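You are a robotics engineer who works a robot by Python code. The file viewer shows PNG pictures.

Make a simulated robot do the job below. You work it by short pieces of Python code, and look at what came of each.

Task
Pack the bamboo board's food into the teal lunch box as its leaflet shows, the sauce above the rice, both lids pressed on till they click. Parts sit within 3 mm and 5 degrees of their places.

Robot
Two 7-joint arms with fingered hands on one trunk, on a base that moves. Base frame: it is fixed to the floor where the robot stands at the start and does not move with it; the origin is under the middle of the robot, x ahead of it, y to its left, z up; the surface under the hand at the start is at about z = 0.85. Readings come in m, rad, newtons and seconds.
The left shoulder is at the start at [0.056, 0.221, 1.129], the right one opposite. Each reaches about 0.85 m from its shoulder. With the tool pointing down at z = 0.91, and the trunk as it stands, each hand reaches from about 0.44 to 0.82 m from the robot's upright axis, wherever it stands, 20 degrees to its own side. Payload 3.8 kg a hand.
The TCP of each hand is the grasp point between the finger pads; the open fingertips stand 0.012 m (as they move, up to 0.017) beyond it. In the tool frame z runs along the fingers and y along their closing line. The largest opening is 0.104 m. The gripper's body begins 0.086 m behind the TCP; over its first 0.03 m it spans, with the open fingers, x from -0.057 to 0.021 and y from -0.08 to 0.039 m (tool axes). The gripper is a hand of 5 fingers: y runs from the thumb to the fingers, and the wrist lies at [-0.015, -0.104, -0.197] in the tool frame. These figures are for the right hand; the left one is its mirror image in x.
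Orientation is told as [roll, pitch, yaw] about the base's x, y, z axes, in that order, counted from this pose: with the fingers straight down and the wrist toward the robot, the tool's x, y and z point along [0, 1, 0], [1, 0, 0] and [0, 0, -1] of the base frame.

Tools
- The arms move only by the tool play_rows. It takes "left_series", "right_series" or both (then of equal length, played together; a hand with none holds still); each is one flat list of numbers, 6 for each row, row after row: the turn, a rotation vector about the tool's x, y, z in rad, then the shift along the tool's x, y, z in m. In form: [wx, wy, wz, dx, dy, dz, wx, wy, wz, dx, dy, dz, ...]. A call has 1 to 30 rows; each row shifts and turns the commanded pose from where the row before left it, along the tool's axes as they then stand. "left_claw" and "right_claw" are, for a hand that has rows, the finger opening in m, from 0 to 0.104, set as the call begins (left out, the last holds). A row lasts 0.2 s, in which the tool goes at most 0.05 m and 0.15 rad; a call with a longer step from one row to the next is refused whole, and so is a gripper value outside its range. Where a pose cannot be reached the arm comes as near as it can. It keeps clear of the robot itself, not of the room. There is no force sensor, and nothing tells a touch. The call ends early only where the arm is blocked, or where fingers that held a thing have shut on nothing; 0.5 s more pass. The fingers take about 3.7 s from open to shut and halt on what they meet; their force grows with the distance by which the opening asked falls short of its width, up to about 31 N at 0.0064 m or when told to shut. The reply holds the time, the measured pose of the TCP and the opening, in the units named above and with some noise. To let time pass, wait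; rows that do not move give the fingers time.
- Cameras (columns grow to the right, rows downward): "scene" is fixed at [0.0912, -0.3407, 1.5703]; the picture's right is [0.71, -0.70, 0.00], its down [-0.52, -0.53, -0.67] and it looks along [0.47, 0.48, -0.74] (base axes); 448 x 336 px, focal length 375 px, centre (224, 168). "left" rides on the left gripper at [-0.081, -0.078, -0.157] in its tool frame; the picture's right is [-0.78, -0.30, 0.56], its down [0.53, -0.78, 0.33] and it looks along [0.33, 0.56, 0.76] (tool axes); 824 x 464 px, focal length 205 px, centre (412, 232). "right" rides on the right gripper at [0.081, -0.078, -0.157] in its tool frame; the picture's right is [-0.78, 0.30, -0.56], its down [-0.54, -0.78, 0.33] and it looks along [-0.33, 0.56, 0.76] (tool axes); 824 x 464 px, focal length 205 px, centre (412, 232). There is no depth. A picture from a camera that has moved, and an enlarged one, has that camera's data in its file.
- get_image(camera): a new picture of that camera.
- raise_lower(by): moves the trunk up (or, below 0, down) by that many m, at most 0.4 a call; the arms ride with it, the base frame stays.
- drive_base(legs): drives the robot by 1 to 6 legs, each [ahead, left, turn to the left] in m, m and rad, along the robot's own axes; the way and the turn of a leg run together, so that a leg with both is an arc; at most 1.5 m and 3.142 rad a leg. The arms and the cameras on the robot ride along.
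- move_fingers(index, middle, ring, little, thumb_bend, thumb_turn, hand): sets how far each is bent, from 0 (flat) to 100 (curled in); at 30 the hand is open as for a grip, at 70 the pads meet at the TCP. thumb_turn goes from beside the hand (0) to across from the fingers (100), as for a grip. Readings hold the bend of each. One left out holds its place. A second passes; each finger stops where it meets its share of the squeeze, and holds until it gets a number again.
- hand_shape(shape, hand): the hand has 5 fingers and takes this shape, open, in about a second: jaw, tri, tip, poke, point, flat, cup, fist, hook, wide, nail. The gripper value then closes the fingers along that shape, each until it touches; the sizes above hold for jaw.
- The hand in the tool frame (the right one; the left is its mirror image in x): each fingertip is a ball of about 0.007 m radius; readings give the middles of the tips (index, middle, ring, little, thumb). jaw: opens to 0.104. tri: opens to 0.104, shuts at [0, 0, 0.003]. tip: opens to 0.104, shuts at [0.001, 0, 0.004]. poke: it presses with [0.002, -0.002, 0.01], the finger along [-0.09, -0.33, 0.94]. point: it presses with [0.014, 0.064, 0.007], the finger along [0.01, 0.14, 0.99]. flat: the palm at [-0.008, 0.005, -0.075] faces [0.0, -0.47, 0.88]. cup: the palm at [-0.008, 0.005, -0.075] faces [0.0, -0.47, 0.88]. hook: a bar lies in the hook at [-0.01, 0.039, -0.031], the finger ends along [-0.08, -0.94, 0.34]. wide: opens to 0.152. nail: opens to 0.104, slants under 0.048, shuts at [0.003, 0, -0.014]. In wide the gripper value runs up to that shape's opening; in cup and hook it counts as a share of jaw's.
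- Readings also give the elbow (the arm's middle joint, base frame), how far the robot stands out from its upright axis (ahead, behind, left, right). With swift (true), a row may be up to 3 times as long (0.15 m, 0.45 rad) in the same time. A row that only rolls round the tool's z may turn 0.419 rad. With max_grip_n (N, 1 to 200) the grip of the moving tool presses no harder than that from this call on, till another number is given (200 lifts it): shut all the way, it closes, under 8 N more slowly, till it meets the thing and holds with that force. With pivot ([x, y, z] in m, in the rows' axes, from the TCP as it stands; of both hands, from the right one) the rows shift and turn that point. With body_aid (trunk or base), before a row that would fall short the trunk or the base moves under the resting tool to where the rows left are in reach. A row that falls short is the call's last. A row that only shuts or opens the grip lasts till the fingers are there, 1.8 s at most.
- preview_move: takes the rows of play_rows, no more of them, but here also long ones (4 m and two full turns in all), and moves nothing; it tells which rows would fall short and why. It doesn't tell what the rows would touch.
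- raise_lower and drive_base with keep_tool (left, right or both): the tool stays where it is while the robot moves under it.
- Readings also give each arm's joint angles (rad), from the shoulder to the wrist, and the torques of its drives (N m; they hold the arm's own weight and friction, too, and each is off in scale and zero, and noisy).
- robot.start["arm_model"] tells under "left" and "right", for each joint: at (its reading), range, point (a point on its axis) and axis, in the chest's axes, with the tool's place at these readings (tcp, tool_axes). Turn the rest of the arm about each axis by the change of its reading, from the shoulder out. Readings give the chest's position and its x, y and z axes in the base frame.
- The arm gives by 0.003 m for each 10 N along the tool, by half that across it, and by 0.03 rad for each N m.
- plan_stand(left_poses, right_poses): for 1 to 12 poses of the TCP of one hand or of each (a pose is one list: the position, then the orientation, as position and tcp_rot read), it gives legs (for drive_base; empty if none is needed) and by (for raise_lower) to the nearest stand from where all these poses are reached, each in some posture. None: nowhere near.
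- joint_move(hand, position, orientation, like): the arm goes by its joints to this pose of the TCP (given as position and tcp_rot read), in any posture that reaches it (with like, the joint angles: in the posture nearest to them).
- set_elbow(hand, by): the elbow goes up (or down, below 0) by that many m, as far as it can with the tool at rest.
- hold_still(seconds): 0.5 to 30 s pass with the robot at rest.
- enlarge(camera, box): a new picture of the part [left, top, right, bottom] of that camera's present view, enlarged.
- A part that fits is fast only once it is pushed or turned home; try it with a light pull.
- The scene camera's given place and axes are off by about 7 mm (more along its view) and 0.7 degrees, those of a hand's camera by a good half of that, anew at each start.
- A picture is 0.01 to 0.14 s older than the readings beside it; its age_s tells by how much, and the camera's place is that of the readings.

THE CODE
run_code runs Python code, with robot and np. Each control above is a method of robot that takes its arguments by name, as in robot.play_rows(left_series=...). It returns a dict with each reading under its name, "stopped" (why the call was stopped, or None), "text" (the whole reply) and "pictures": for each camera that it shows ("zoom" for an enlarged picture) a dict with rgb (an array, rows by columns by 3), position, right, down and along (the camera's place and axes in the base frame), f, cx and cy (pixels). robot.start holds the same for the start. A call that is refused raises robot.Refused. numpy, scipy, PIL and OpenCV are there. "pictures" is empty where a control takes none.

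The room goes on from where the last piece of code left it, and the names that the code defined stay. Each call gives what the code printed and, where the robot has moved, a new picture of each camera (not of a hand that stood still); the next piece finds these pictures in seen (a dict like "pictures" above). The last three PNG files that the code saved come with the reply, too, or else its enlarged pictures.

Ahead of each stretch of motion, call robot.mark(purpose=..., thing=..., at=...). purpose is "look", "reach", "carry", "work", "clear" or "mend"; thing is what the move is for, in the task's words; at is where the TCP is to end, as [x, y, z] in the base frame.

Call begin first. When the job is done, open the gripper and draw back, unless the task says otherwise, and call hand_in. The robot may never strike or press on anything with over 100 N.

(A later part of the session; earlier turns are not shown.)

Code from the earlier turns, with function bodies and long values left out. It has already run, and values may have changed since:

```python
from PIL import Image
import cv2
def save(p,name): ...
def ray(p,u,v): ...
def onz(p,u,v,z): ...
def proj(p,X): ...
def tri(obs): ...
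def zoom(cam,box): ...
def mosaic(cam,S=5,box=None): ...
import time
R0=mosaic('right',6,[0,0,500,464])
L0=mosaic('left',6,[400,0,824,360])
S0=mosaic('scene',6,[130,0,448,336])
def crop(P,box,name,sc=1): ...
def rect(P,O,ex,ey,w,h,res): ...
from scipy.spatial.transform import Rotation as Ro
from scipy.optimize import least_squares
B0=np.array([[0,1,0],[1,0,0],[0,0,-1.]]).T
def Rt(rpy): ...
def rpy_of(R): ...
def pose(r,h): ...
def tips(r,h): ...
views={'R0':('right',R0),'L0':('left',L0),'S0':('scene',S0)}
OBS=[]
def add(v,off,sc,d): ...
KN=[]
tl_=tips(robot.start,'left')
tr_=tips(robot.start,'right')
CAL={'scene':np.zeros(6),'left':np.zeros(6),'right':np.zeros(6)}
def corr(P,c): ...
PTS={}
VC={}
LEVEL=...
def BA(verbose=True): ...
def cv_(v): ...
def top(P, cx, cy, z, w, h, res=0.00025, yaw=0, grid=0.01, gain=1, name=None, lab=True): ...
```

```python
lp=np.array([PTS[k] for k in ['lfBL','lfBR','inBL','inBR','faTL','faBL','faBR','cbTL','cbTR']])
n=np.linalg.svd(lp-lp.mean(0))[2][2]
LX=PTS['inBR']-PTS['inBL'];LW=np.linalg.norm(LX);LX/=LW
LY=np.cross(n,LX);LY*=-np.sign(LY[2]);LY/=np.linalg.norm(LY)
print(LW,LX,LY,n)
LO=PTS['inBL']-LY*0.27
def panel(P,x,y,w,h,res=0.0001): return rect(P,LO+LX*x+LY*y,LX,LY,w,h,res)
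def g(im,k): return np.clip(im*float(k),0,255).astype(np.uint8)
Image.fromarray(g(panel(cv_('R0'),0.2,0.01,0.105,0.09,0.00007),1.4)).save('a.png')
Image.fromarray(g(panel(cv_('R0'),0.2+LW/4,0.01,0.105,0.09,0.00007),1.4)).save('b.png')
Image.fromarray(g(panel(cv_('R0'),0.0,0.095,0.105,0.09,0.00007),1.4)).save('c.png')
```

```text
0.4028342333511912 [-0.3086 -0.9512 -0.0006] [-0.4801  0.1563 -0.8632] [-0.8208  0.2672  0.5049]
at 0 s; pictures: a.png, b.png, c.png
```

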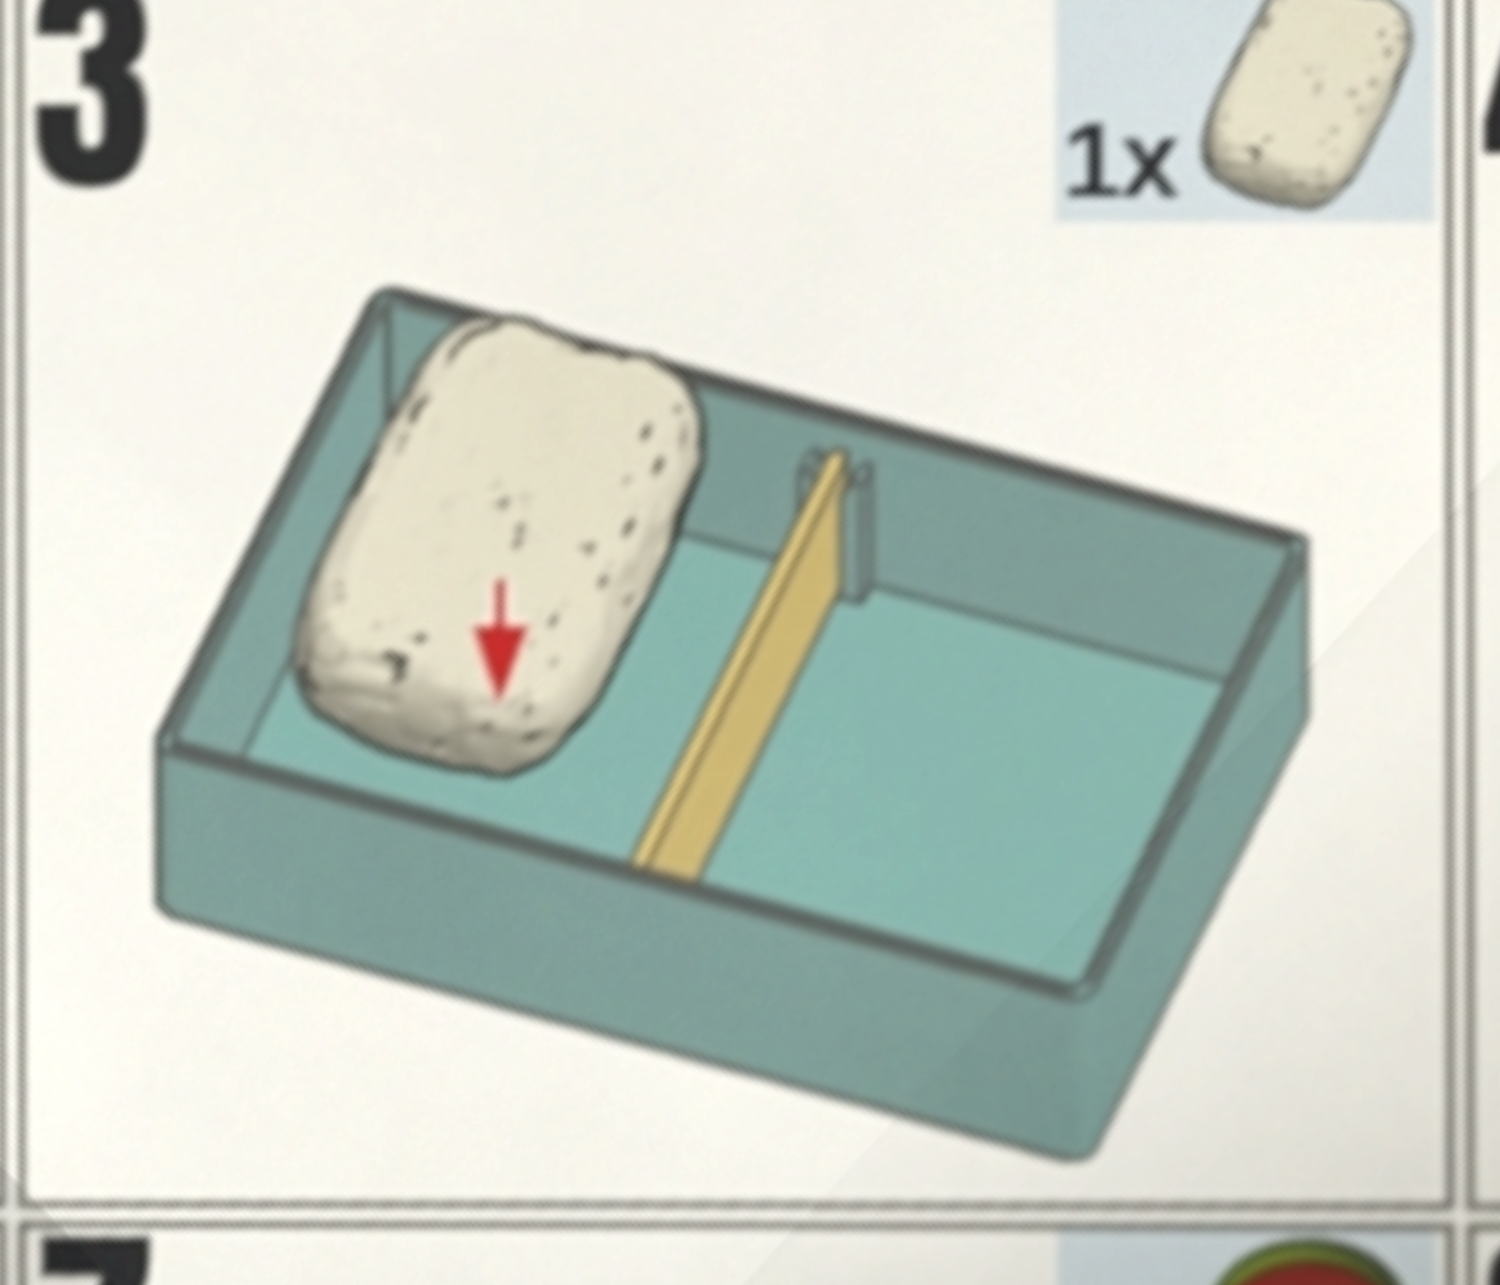

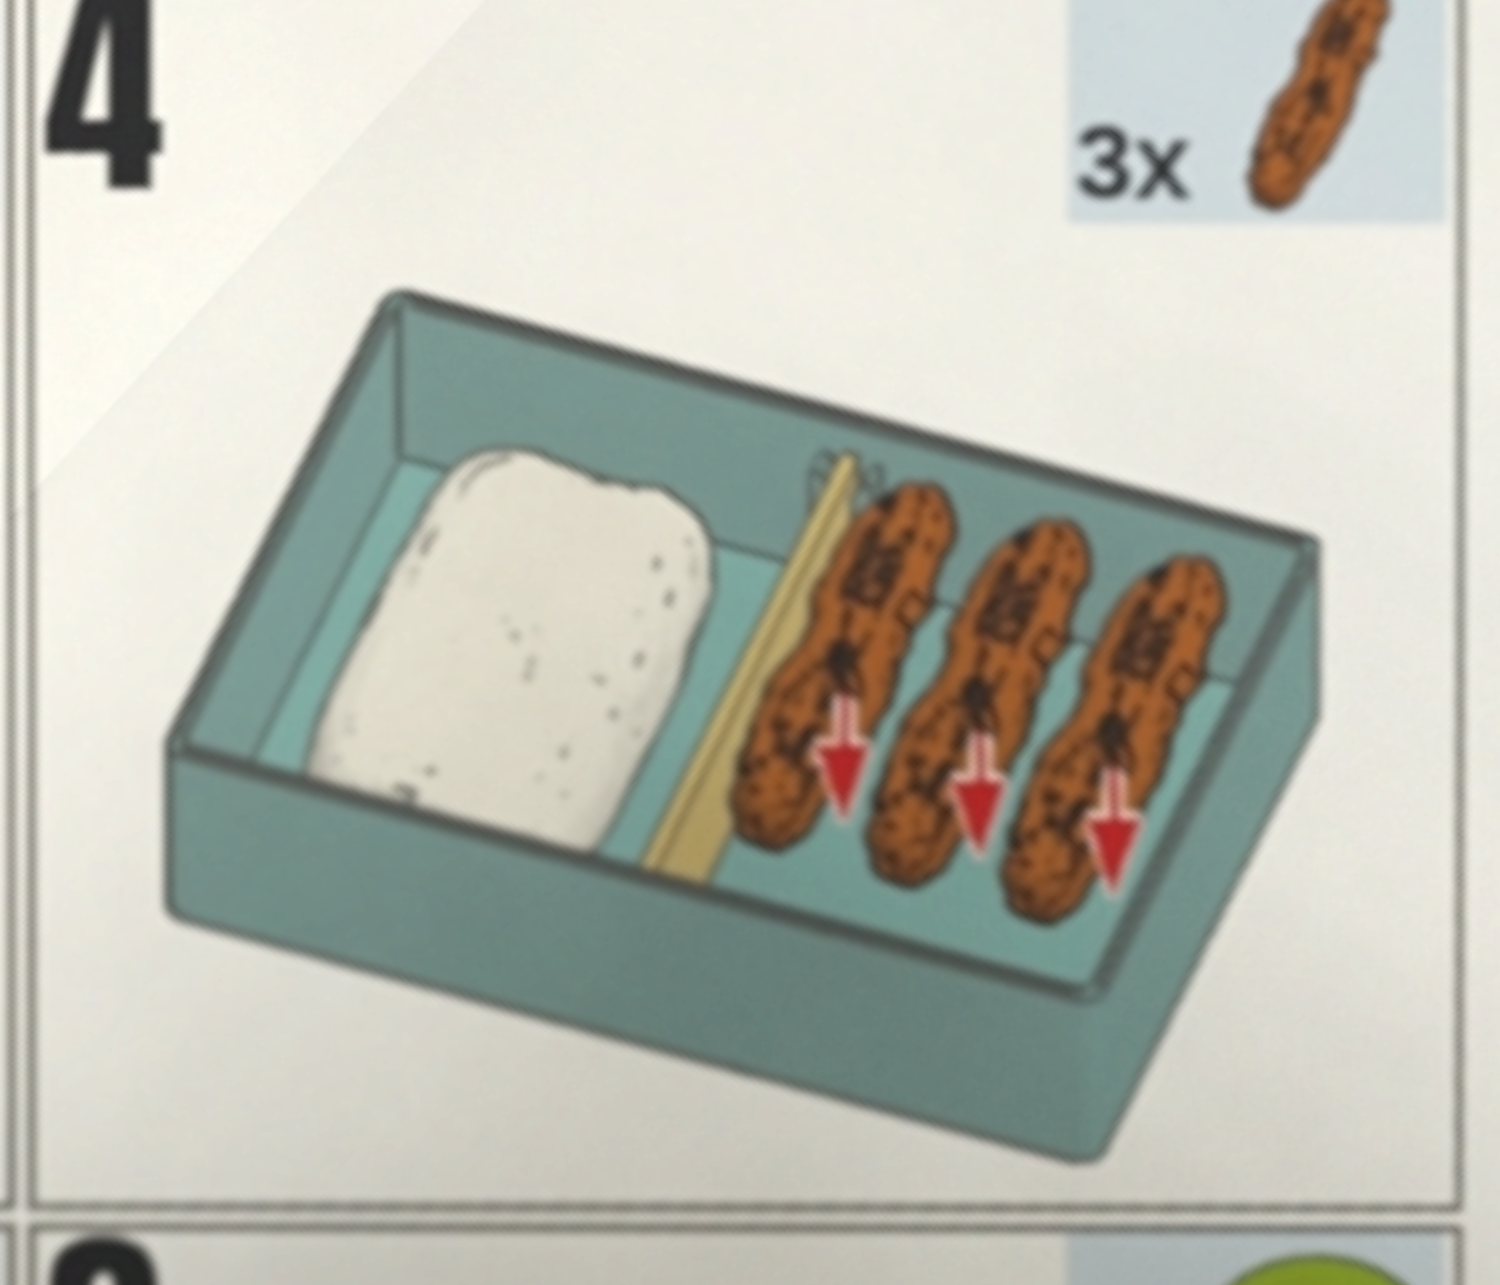

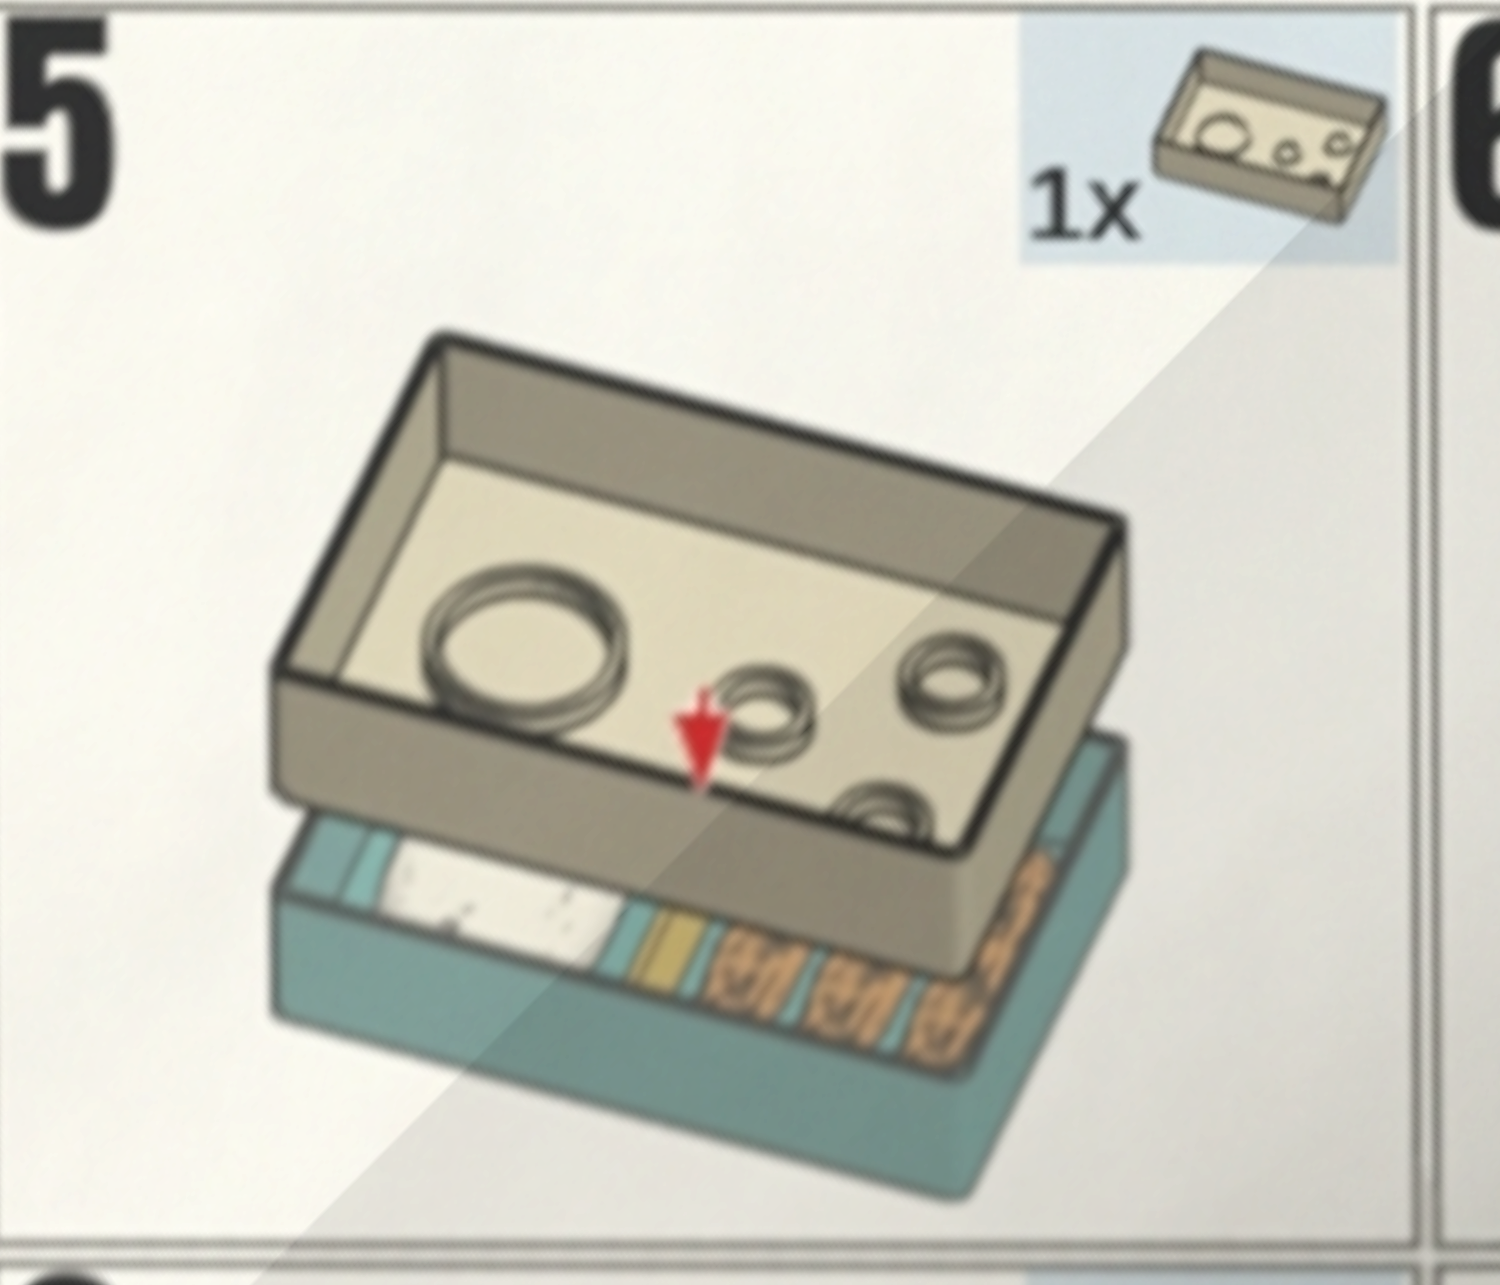

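```python
import matplotlib
```

```text
Traceback (most recent call last):
  File "code9", line 2, in <module>
    import matplotlib
ModuleNotFoundError: No module named 'matplotlib'
at 0 s; pictures: none, as the robot has not moved
```

```python
def sweep(Ps,cx,cy,w,h,yaw,zs,res=0.0003,sg=5):
    best=[]
    for z in zs:
        ims=[]
        for P in Ps:
            a=top(P,cx,cy,z,w,h,res,yaw=yaw,grid=0).astype(np.float32).mean(2)
            a=cv2.GaussianBlur(a,(0,0),1.2)-cv2.GaussianBlur(a,(0,0),5)
            ims.append(a)
        s=0
        G=lambda a:cv2.GaussianBlur(a,(0,0),sg)
        for i in range(len(ims)):
            for j in range(i):
                s=s+G(ims[i]*ims[j])/np.sqrt(G(ims[i]**2)*G(ims[j]**2)+0.5)
        best.append(s)
    best=np.array(best)
    return np.array(zs)[best.argmax(0)],best.max(0)
Ps=[cv_(v) for v in ('R0','L0','S0')]
zs=np.arange(0.858,0.905,0.0005)
Z,C=sweep(Ps,0.669,-0.084,0.12,0.09,np.radians(-27),zs)
print(((Z[::10,::20]-0.863)*1000).round().astype(int))
Image.fromarray(np.vstack([np.hstack([top(P,0.669,-0.084,z,0.12,0.09,0.0002,yaw=np.radians(-27),gain=1.2) for P in Ps]) for z in (0.879,0.889)])).save('a.png')
rows=[]
for (x,y,a) in [(0.6755,0.159,-3),(0.683,0.074,-24-90),(0.746,0.048,-18)]:
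    rows.append(np.hstack([top(P,x,y,0.872,0.11,0.05,0.00017,yaw=np.radians(a),gain=1.3) for P in Ps]))
    Z,C=sweep(Ps,x,y,0.1,0.03,np.radians(a),zs)
    print(((Z[::10,::20]-0.863)*1000).round().astype(int))
Image.fromarray(np.vstack(rows)).save('b.png')
```

```text
[[ 3  5  7  8 10 10 41 42 14 13 12 13 15 18 19 19  7  7 26 27]
 [ 5 -5  9 37 10 11 42 42 12 12 17  4 22 24 -4  1  1  8  9 -1]
 [-5 -4 10 13 15 16 16 16 15 31 33 34 15 29 -2  0 19 11 25 27]
 [-4  9 13 16 19 20 21 20  3 -5 19 -1 18 20 23  2 16 15 16 30]
 [20  0  3 18 21 22 23 24 24 23 23 23 22 20 19  3 20 31 35 14]
 [24 -1  3 21 22 22 23 24 24 24 24 24 24 22 23 22 22 13 -5  1]
 [32 37  2 23 22 23 24 24 24 24 24 24 24 23 24 23 23 22  6  2]
 [ 2 -1 21 23 24 26 26 27 26 26 26 25 25 13 25 23 23 22 18 -5]
 [11 18 20 15 26 28 28 28 27 27 27 27 27 26 26 25 24  9 18 12]
 [13 21 20 15 27 27 27 27 27 27 26 27 28 28 27 27 25 32 17 39]
 [14 24 20 21 27 27 27 26 27 27 27 27 28 28 28 27 26 33 17 15]
 [16 20 -2 26 27 27 27 27 27 27 27 27 28 28 28 28 28 14 27 -2]
 [ 4 20 36 27 27 27 28 28 28 28 27 28 28 28 28 28 27 27  0 35]
 [ 4 19 34 -3 28 28 28 28 28 28 27 28 27 28 28 27 27 25  1 23]
 [20 19 34 25 28 28 27 27 28 28 28 28 27 27 28 27 27  4  1 32]
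 [22 19  4 25 28 28 27 27 27 27 28 27 27 28 28 27 27 37 29 17]
 [ 1 18 25 25 27 27 27 27 27 27 28 27 27 28 28 28 27  3 -2 10]
 [ 9 41 37 25 27 27 27 28 27 28 28 28 28 27 28 28 27  3 -3  8]
 [11 41 37 25 27 27 28 28 28 28 28 28 28 27 27 28 27 15 28  8]
 [ 9 32 -3 23 27 27 27 28 27 28 28 28 28 27 27 27 26 25 27  8]
 [13  7 -2 22 26 28 27 28 27 28 28 28 28 27 27 27 25 25  9 22]
 [14 -3  9 21 23 26 26 28 27 28 26 28 28 27 27 27 25 12  5  5]
 [-1 -1  9  7  5  4 22 24 19 25 26 25 27 26 26 24 25  4 42 -1]
 [20 34 -2  7  4  3  4  3  2  2  3  3  4  3  1 22  2  4 -3 -5]
 [21 41 31  9  7  4  4  4  2  2  3  3  4  3  1  3  3 -3 -3 -5]
 [28 -4 31 28 30 34  5  5  2  5  2  5  6  5 -3  5 -2 34 11 -4]
 [-3 -4 32 26 30 36 -5 -5 -4 -3  8  0  9  9 -2 -3 -2 -3 12 -2]
 [30 35 26 20 -1 41 -2 -2 -3 -2 13  0 -3 -4 -3 -3 -2 -3 16 15]
 [34 35 -4 22 36 -5 -1 -1 -2 -3 -1 -2 -2 -4 -2 -3 -2 -2 42 17]
 [-3 39 -3 -2 38 -4 -3  1 -1 -1  7 13 -1 -1 -2 -2 -2  2 -3  4]]
[[38 38 -2 -2  1  5 -3 10 40 12  4 11  9  8  7  8  9]
 [35 39  4 -2 26  0 -1 10 37  8  9 -2 10 10  8  1 13]
 [39 40 13 14 12 14  0 11 13 19 13 14 11 12 12 10  5]
 [40 41 14 14 14 14 13 12 13 14 14 14  2 12 12 11  7]
 [40 13 14 15 15 14 14 13 13 14 15 15 14 14 13 10 -2]
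 [41 14 13 15 15 15 14 13 13 14 15 15 15 14 13 11 -2]
 [-1  9  8 10 10 10 15 10  9 13 14 15 15 12 13  1 -1]
 [-5 10  1  0  0 10 11 11  9 13 10 12 12 12  9  9 -1]
 [ 3 39  2  1  0  0  0  0  1 -1 10 11 12  6 -3 -1  0]
 [-3 -4 -1  3  1  0  1  0  2  1 -1  7  0 -1 16  0  2]]
[[-2 -3  5  3  4  1  2  3  2  2  2  1 -1  3  2 10  9]
 [-2 -2  3  2  4  1  3  3  5  2  3  1 -1  0  0 -2 -3]
 [30  9  9 -1 15 12 12 14 14 -2  0 13  2  1  0 -1 42]
 [42  8 12 -1 11  6 12 12 13  7 14 13 13 11  1  7 41]
 [31 10 12 14 15 14 14 13 13 14 14 14 14 11 12  8 -1]
 [28  9 11 15 15 14 14 13 13 13 14 15 15 14 13 -5 -3]
 [32 18 23 -4 15 15 14 13 13 13 14 15 15 14 13 10 -4]
 [14 16 32 12 15 21 11 12 12 12 13 31 -3 12 23  8 -5]
 [14 15 30 12 11  8 10 11  9 10 11 13 11 11  9  8 -3]
 [11 15  2 -3  5  7 10  9  9 10 -1  5 12 11 10  3 -4]]
[[13 16 15 16 13 13 10 10  8  9 11  9 20 20 11 13 -1]
 [ 4 20 21 41 12 13 12 10  8  9 11 10 12 42 12 -5 -1]
 [ 5 40 -1 13 13 14 12 11  9 10 11 11 12 12 12  3  1]
 [ 8 11 11 13 14 15 14 13 12 12 12 13 14 14 -5  5  6]
 [ 3 11 13 13 14 15 15 14 13 13 13 14 15 15 14 -2 -4]
 [ 3 10 12 13 14 15 14 15 13 12 13 14 15 15 15  1 -4]
 [-3  9 -2 13 14 14 14 14 14 13 14 15 15 11 13  1 -3]
 [-3  0 -2  0 -1 13 14 11 11 11 10 12 11 12 13  1 -1]
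 [30 30 -2  2  0 -2  0  2 12  5  3  0  2  1 -3 -3  1]
 [-2 -4 -3  3 -2  1  0 -5 -1 -3  6 -3 -2  1 -1  3  2]]
at 0 s; pictures: a.png, b.png
```

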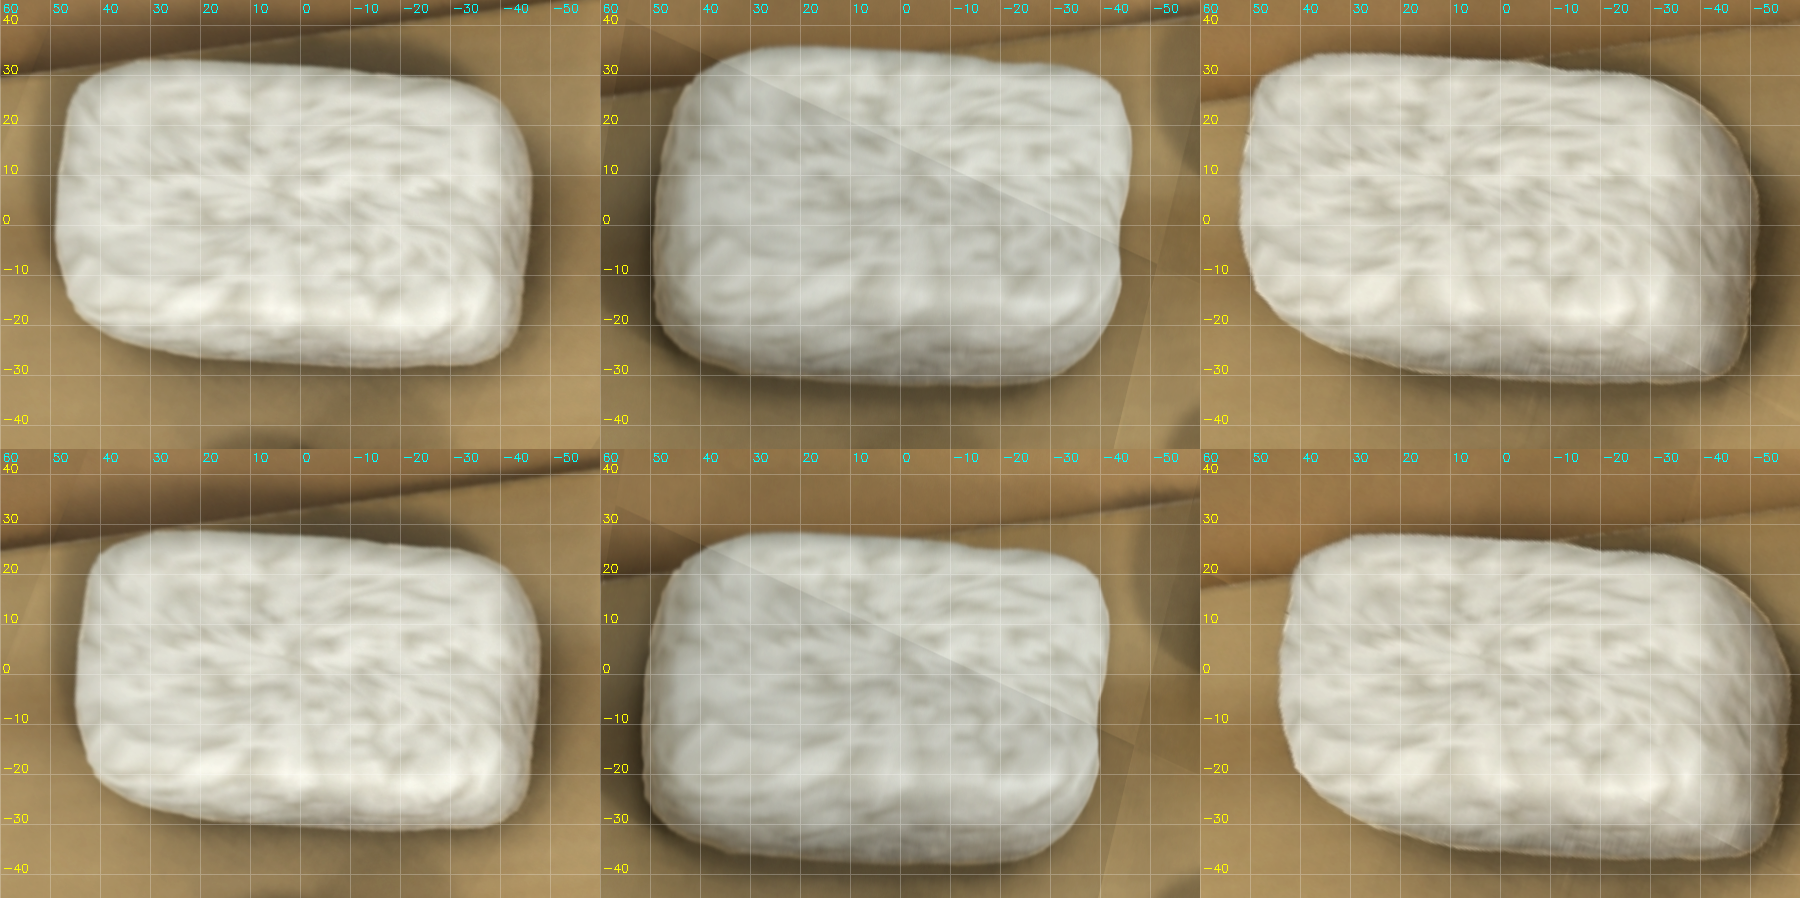

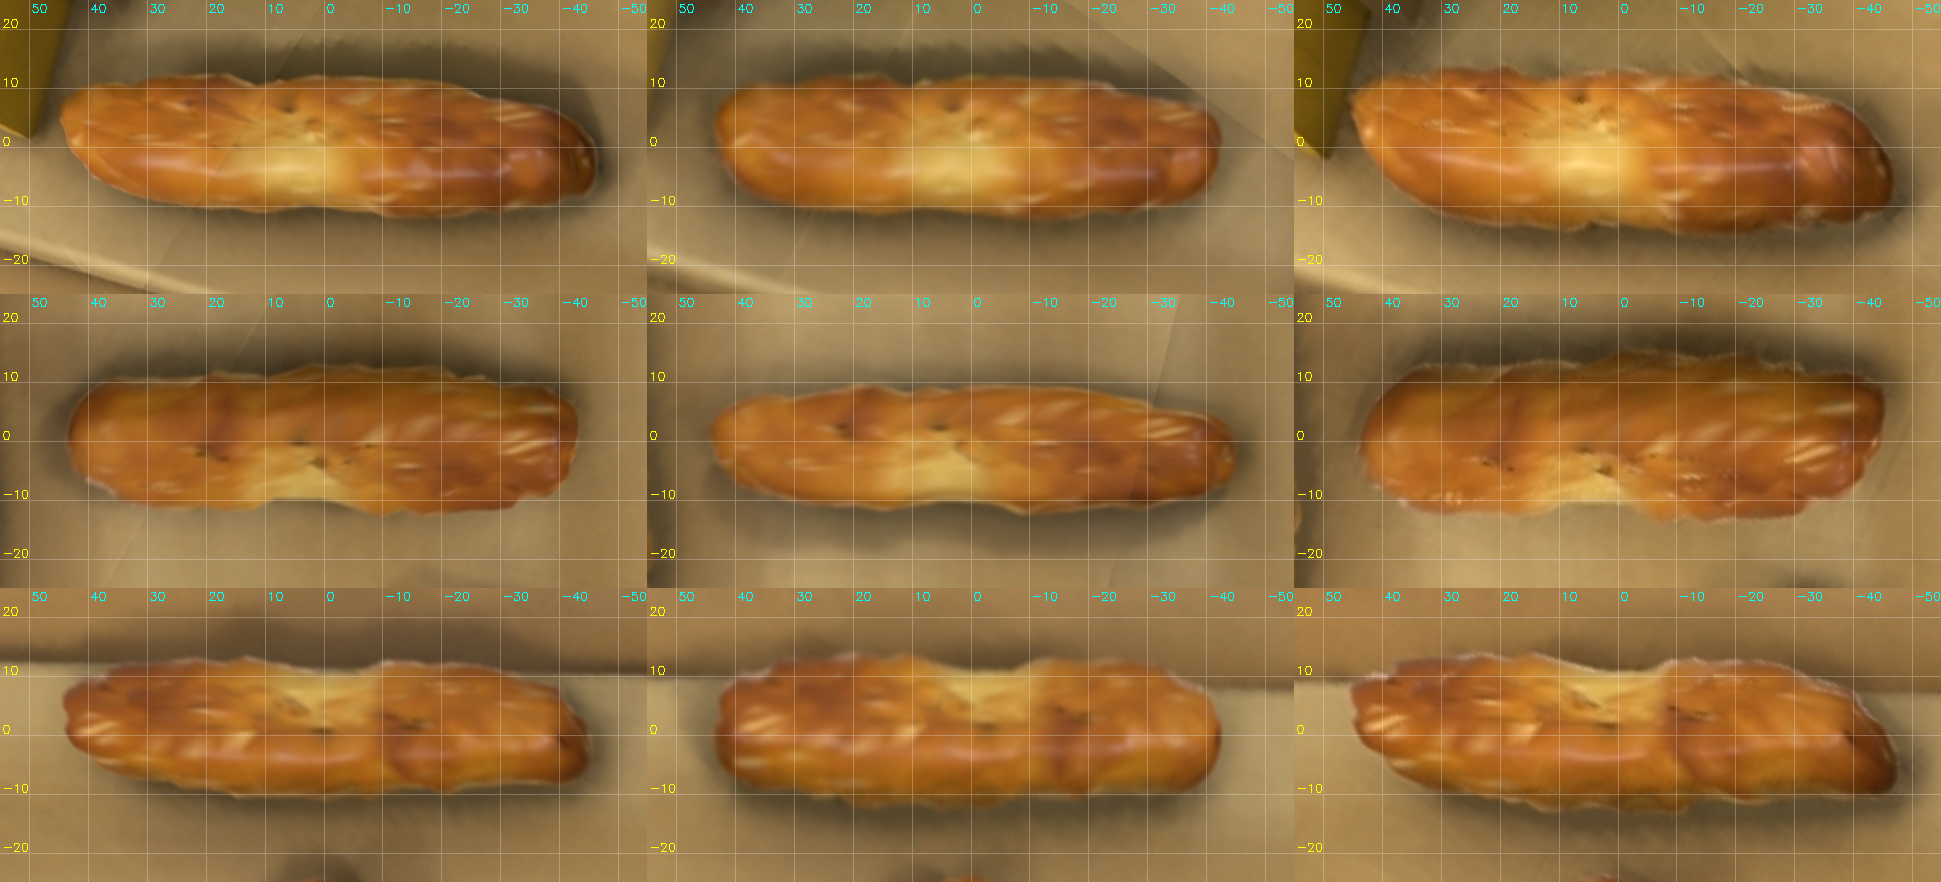

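```python
D=np.radians
LP={'div':[0.714,0.207,0.89,0,0,D(-109)],'divput':[0.475,0.077,0.882,0,0,D(-99.4)],
 'sC':[0.746,0.048,0.875,0,0,D(-108)],'sB':[0.683,0.074,0.875,0,0,D(-24)],'sput':[0.492,0.029,0.868,0,0,D(-9.4)],
 'cup':[0.735,0.161,0.885,0,0,D(-30)],'cupput':[0.507,0.117,0.92,0,0,D(-10)],'lid':[0.577,0.27,0.875,0,0,D(-23.6)],'lidput':[0.4995,0.073,0.96,0,0,D(-9.4)]}
RP={'rice':[0.669,-0.084,0.885,0,0,D(-30)],'riceput':[0.507,0.117,0.88,0,0,D(80.6)],'sA':[0.676,0.159,0.875,0,0,D(87)],'sput':[0.492,0.029,0.868,0,0,D(-9.4)],
 'tray':[0.44,-0.131,0.87,0,0,D(-10)],'trayput':[0.4995,0.073,0.92,0,0,D(-9.4)],'m3':[0.652,-0.172,0.88,0,0,0.3]}
for k,v in LP.items(): print('L',k,robot.plan_stand(left_poses=[v])['text'])
for k,v in RP.items(): print('R',k,robot.plan_stand(right_poses=[v])['text'])
print(robot.plan_stand(left_poses=list(LP.values()),right_poses=list(RP.values()))['text'])
```

```text
L div legs: [[0.225, 0.0, 0.0]]
by: 0.0
L divput legs: []
by: 0.0
L sC legs: [[0.15, 0.0, 0.0], [0.0, 0.0, -0.262]]
by: -0.1
L sB legs: [[0.075, 0.0, 0.0]]
by: 0.0
L sput legs: []
by: 0.0
L cup legs: [[0.075, 0.0, 0.0]]
by: -0.1
L cupput legs: []
by: 0.0
L lid legs: []
by: 0.0
L lidput legs: []
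by: 0.0
R rice legs: [[0.075, 0.0, 0.0]]
by: 0.0
R riceput legs: []
by: -0.1
R sA legs: [[0.15, 0.15, 0.0]]
by: 0.0
R sput legs: []
by: 0.0
R tray legs: []
by: 0.0
R trayput legs: []
by: 0.0
R m3 legs: []
by: 0.0
legs: [[0.225, 0.3, 0.0], [0.0, 0.0, -0.524]]
by: 0.1
at 0 s; pictures: scene
```

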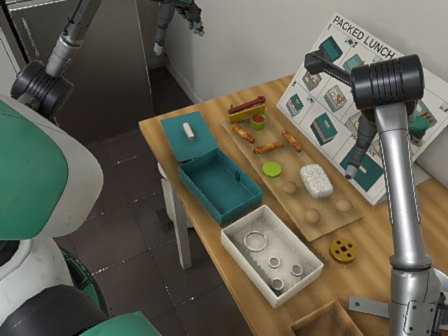

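```python
a=zoom('left',[440,300,824,464]);save(a,'a.png');za=a
b=zoom('right',[0,280,330,464]);save(b,'b.png');zb=b
Sf=mosaic('scene',3);save(Sf,'c.png')
```

```text
at 0 s; pictures: a.png, b.png, c.png
```

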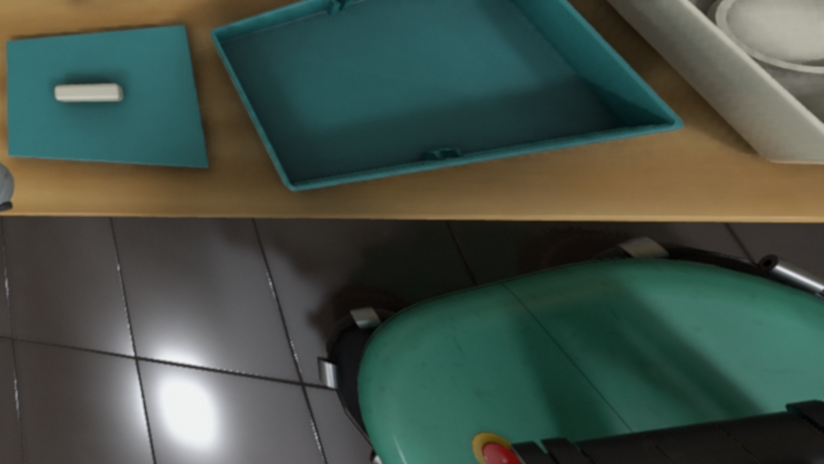

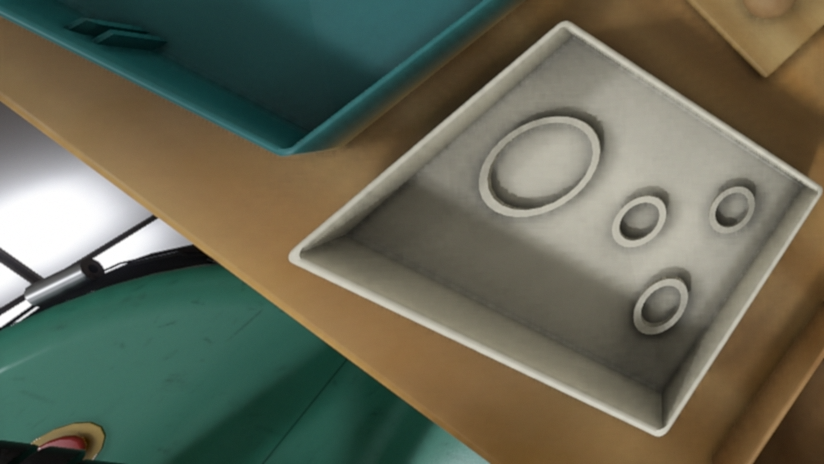

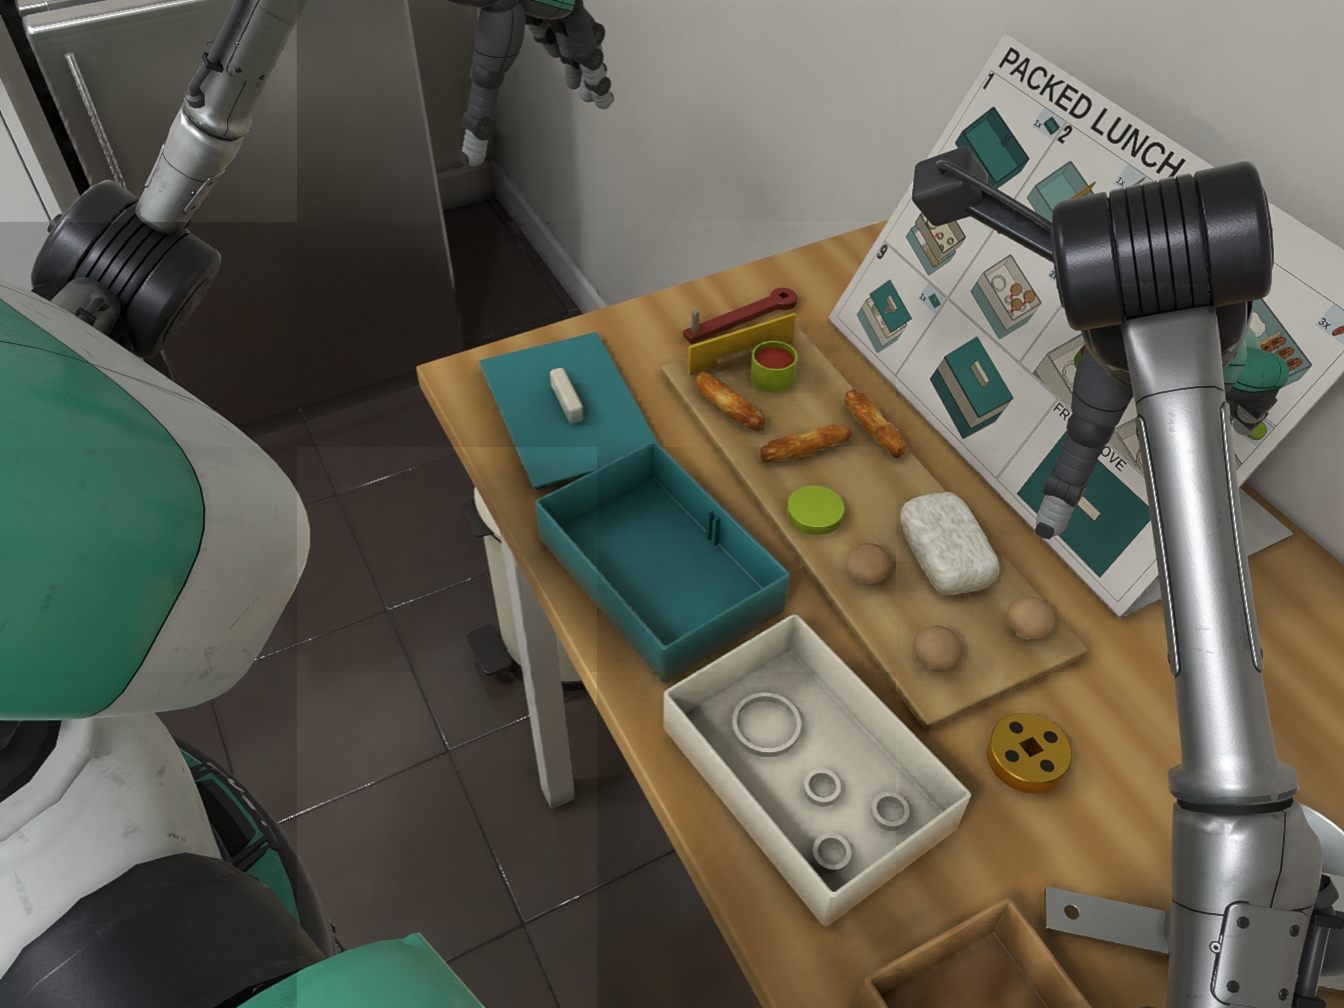

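```python
print('leg',onz(corr(Sf,CAL['scene']),558,805,0))
AM=robot.start['arm_model']
def rodr(a,t):
    K=np.array([[0,-a[2],a[1]],[a[2],0,-a[0]],[-a[1],a[0],0]]);return np.eye(3)+np.sin(t)*K+(1-np.cos(t))*K@K
AMn={h:{k:np.array(v,float) for k,v in AM[h].items()} for h in AM}
for h in AMn: AMn[h]['axis']/=np.linalg.norm(AMn[h]['axis'],axis=1)[:,None]
def fk(h,q):
    m=AMn[h];R=np.eye(3);t=np.zeros(3);P=[];A=[]
    for i in range(7):
        P.append(R@m['point'][i]+t);A.append(R@m['axis'][i])
        Ri=rodr(m['axis'][i],q[i]-m['at'][i]);t=t+R@(m['point'][i]-Ri@m['point'][i]);R=R@Ri
    return R@m['tcp']+t,R@m['tool_axes'].T,np.array(P),np.array(A)
def ik(h,p,R,q0,it=40):
    m=AMn[h];lo,hi=m['range'].T;q=np.array(q0,float)
    for k in range(it):
        t,Rc,P,A=fk(h,q);E=R@Rc.T
        e=np.r_[p-t,0.3*Ro.from_matrix(E).as_rotvec()]
        J=np.vstack([np.cross(A,t-P).T,0.3*A.T])
        Ji=J.T@np.linalg.inv(J@J.T+1e-4*np.eye(6))
        gq=np.clip(lo+0.5-q,0,9)-np.clip(q-hi+0.5,0,9)
        dq=Ji@e+(np.eye(7)-Ji@J)@gq*(0.5 if k<it-8 else 0)
        q=np.clip(q+dq*min(1,0.4/np.abs(dq).max()),lo,hi)
    return q,np.linalg.norm(e),np.minimum(q-lo,hi-q).min(),P[3]
CP=np.array(robot.start['chest position']);CA=np.array(robot.start['chest axes']).T
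def check(st,h,v,q0=None):
    Rz=rodr([0,0,1],st[2]);c=np.array([st[0],st[1],st[3]])+Rz@CP;A=Rz@CA
    q,e,mg,el=ik(h,A.T@(np.array(v[:3])-c),A.T@(Rt(v[3:]) if len(v)==6 else v[3]),AMn[h]['at'] if q0 is None else q0)
    return (mg if e<0.001 else -e*10),q,c+A@el
t=time.time();res=[]
for x in (0.08,0.12,0.16,0.2):
  for y in (0,0.07,0.14,0.21):
    for hd in (0,-0.17,-0.32):
        st=(x,y,hd,0)
        m=[check(st,'left',v)[0] for v in LP.values()]+[check(st,'right',v)[0] for v in RP.values()]
        res.append((min(m),st,np.round(m,2)))
res.sort(key=lambda a:-a[0]);print(list(LP),list(RP))
for r_ in res[:16]: print(r_[1],r_[2])
print(time.time()-t)
```

```text
leg [0.5603 0.3524 0.    ]
['div', 'divput', 'sC', 'sB', 'sput', 'cup', 'cupput', 'lid', 'lidput'] ['rice', 'riceput', 'sA', 'sput', 'tray', 'trayput', 'm3']
(0.16, 0, 0, 0) [ 0.4   0.17  0.45  0.54 -0.08  0.67 -0.84  0.17 -0.55  0.43  0.21 -2.09  0.22 -1.91  0.36  0.35]
(0.2, 0.07, -0.32, 0) [ 0.48 -0.7   0.49  0.2  -0.5   0.31 -2.53 -1.24 -1.37  0.46 -0.19 -2.54  0.12 -1.96  0.23  0.39]
(0.16, 0.07, -0.17, 0) [ 0.44  0.1   0.48  0.47  0.05  0.59 -0.89 -0.07 -0.38  0.45 -0.27 -2.62  0.14 -1.78  0.25  0.38]
(0.2, 0.21, -0.17, 0) [ 0.49  0.28  0.48  0.46  0.33  0.53  0.15 -0.5   0.3   0.4  -1.34 -2.63 -1.3  -2.11 -0.93 -0.14]
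(0.12, 0.07, 0, 0) [ 0.39  0.38 -0.2   0.61  0.26  0.69  0.07  0.25  0.15  0.44 -0.35 -2.65  0.13 -1.83  0.23  0.37]
(0.16, 0.21, 0, 0) [ 0.47  0.52 -0.32  0.48  0.28  0.64  0.33  0.17  0.44  0.41 -1.42 -2.67 -1.31 -1.91 -0.94 -0.16]
(0.2, 0.14, -0.32, 0) [ 0.49 -0.08  0.49  0.34  0.13  0.37 -0.91 -1.63 -0.16  0.47 -0.83 -2.68 -0.11 -2.18  0.06  0.2 ]
(0.16, 0, -0.17, 0) [ 0.41  0.04  0.46  0.39 -0.68  0.58 -1.83  0.07 -1.24  0.46  0.04 -2.73  0.33 -1.07  0.35  0.49]
(0.12, 0, 0, 0) [ 0.34  0.32  0.16  0.62  0.09  0.7  -0.15  0.3   0.01  0.44  0.02 -2.73  0.31 -1.09  0.44  0.49]
(0.16, 0.14, -0.17, 0) [ 0.47  0.22  0.49  0.49  0.27  0.61  0.   -0.14  0.12  0.47 -0.89 -2.75 -0.03 -1.97  0.07  0.18]
(0.12, 0.14, 0, 0) [ 0.42  0.49 -0.39  0.61  0.4   0.69  0.23  0.25  0.33  0.47 -0.97 -2.78 -0.05 -1.9   0.07  0.16]
(0.2, 0.21, -0.32, 0) [ 0.49  0.16  0.51  0.44  0.38  0.47  0.06 -1.24  0.21  0.46 -1.54 -2.94 -0.6  -1.25 -0.35 -0.19]
(0.16, 0.21, -0.17, 0) [ 0.48  0.38  0.38  0.49  0.4   0.59  0.21  0.03  0.36  0.46 -1.58 -3.   -0.49 -1.14 -0.25 -0.22]
(0.2, 0.14, 0, 0) [ 0.47  0.23  0.43  0.49  0.31  0.59  0.03 -0.17  0.16  0.26 -0.15 -1.99 -1.34 -3.03 -0.75  0.29]
(0.12, 0.21, 0, 0) [ 0.44  0.55 -0.7   0.45  0.33  0.58  0.42  0.3   0.47  0.46 -1.65 -3.04 -0.49 -1.01 -0.26 -0.28]
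(0.2, 0, 0, 0) [ 0.42  0.03  0.47  0.38 -0.55  0.57 -1.7   0.04 -1.17  0.43  0.35 -1.58  0.15 -3.12  0.28  0.2 ]
6.899467706680298
at 0 s; pictures: none, as the robot has not moved
```

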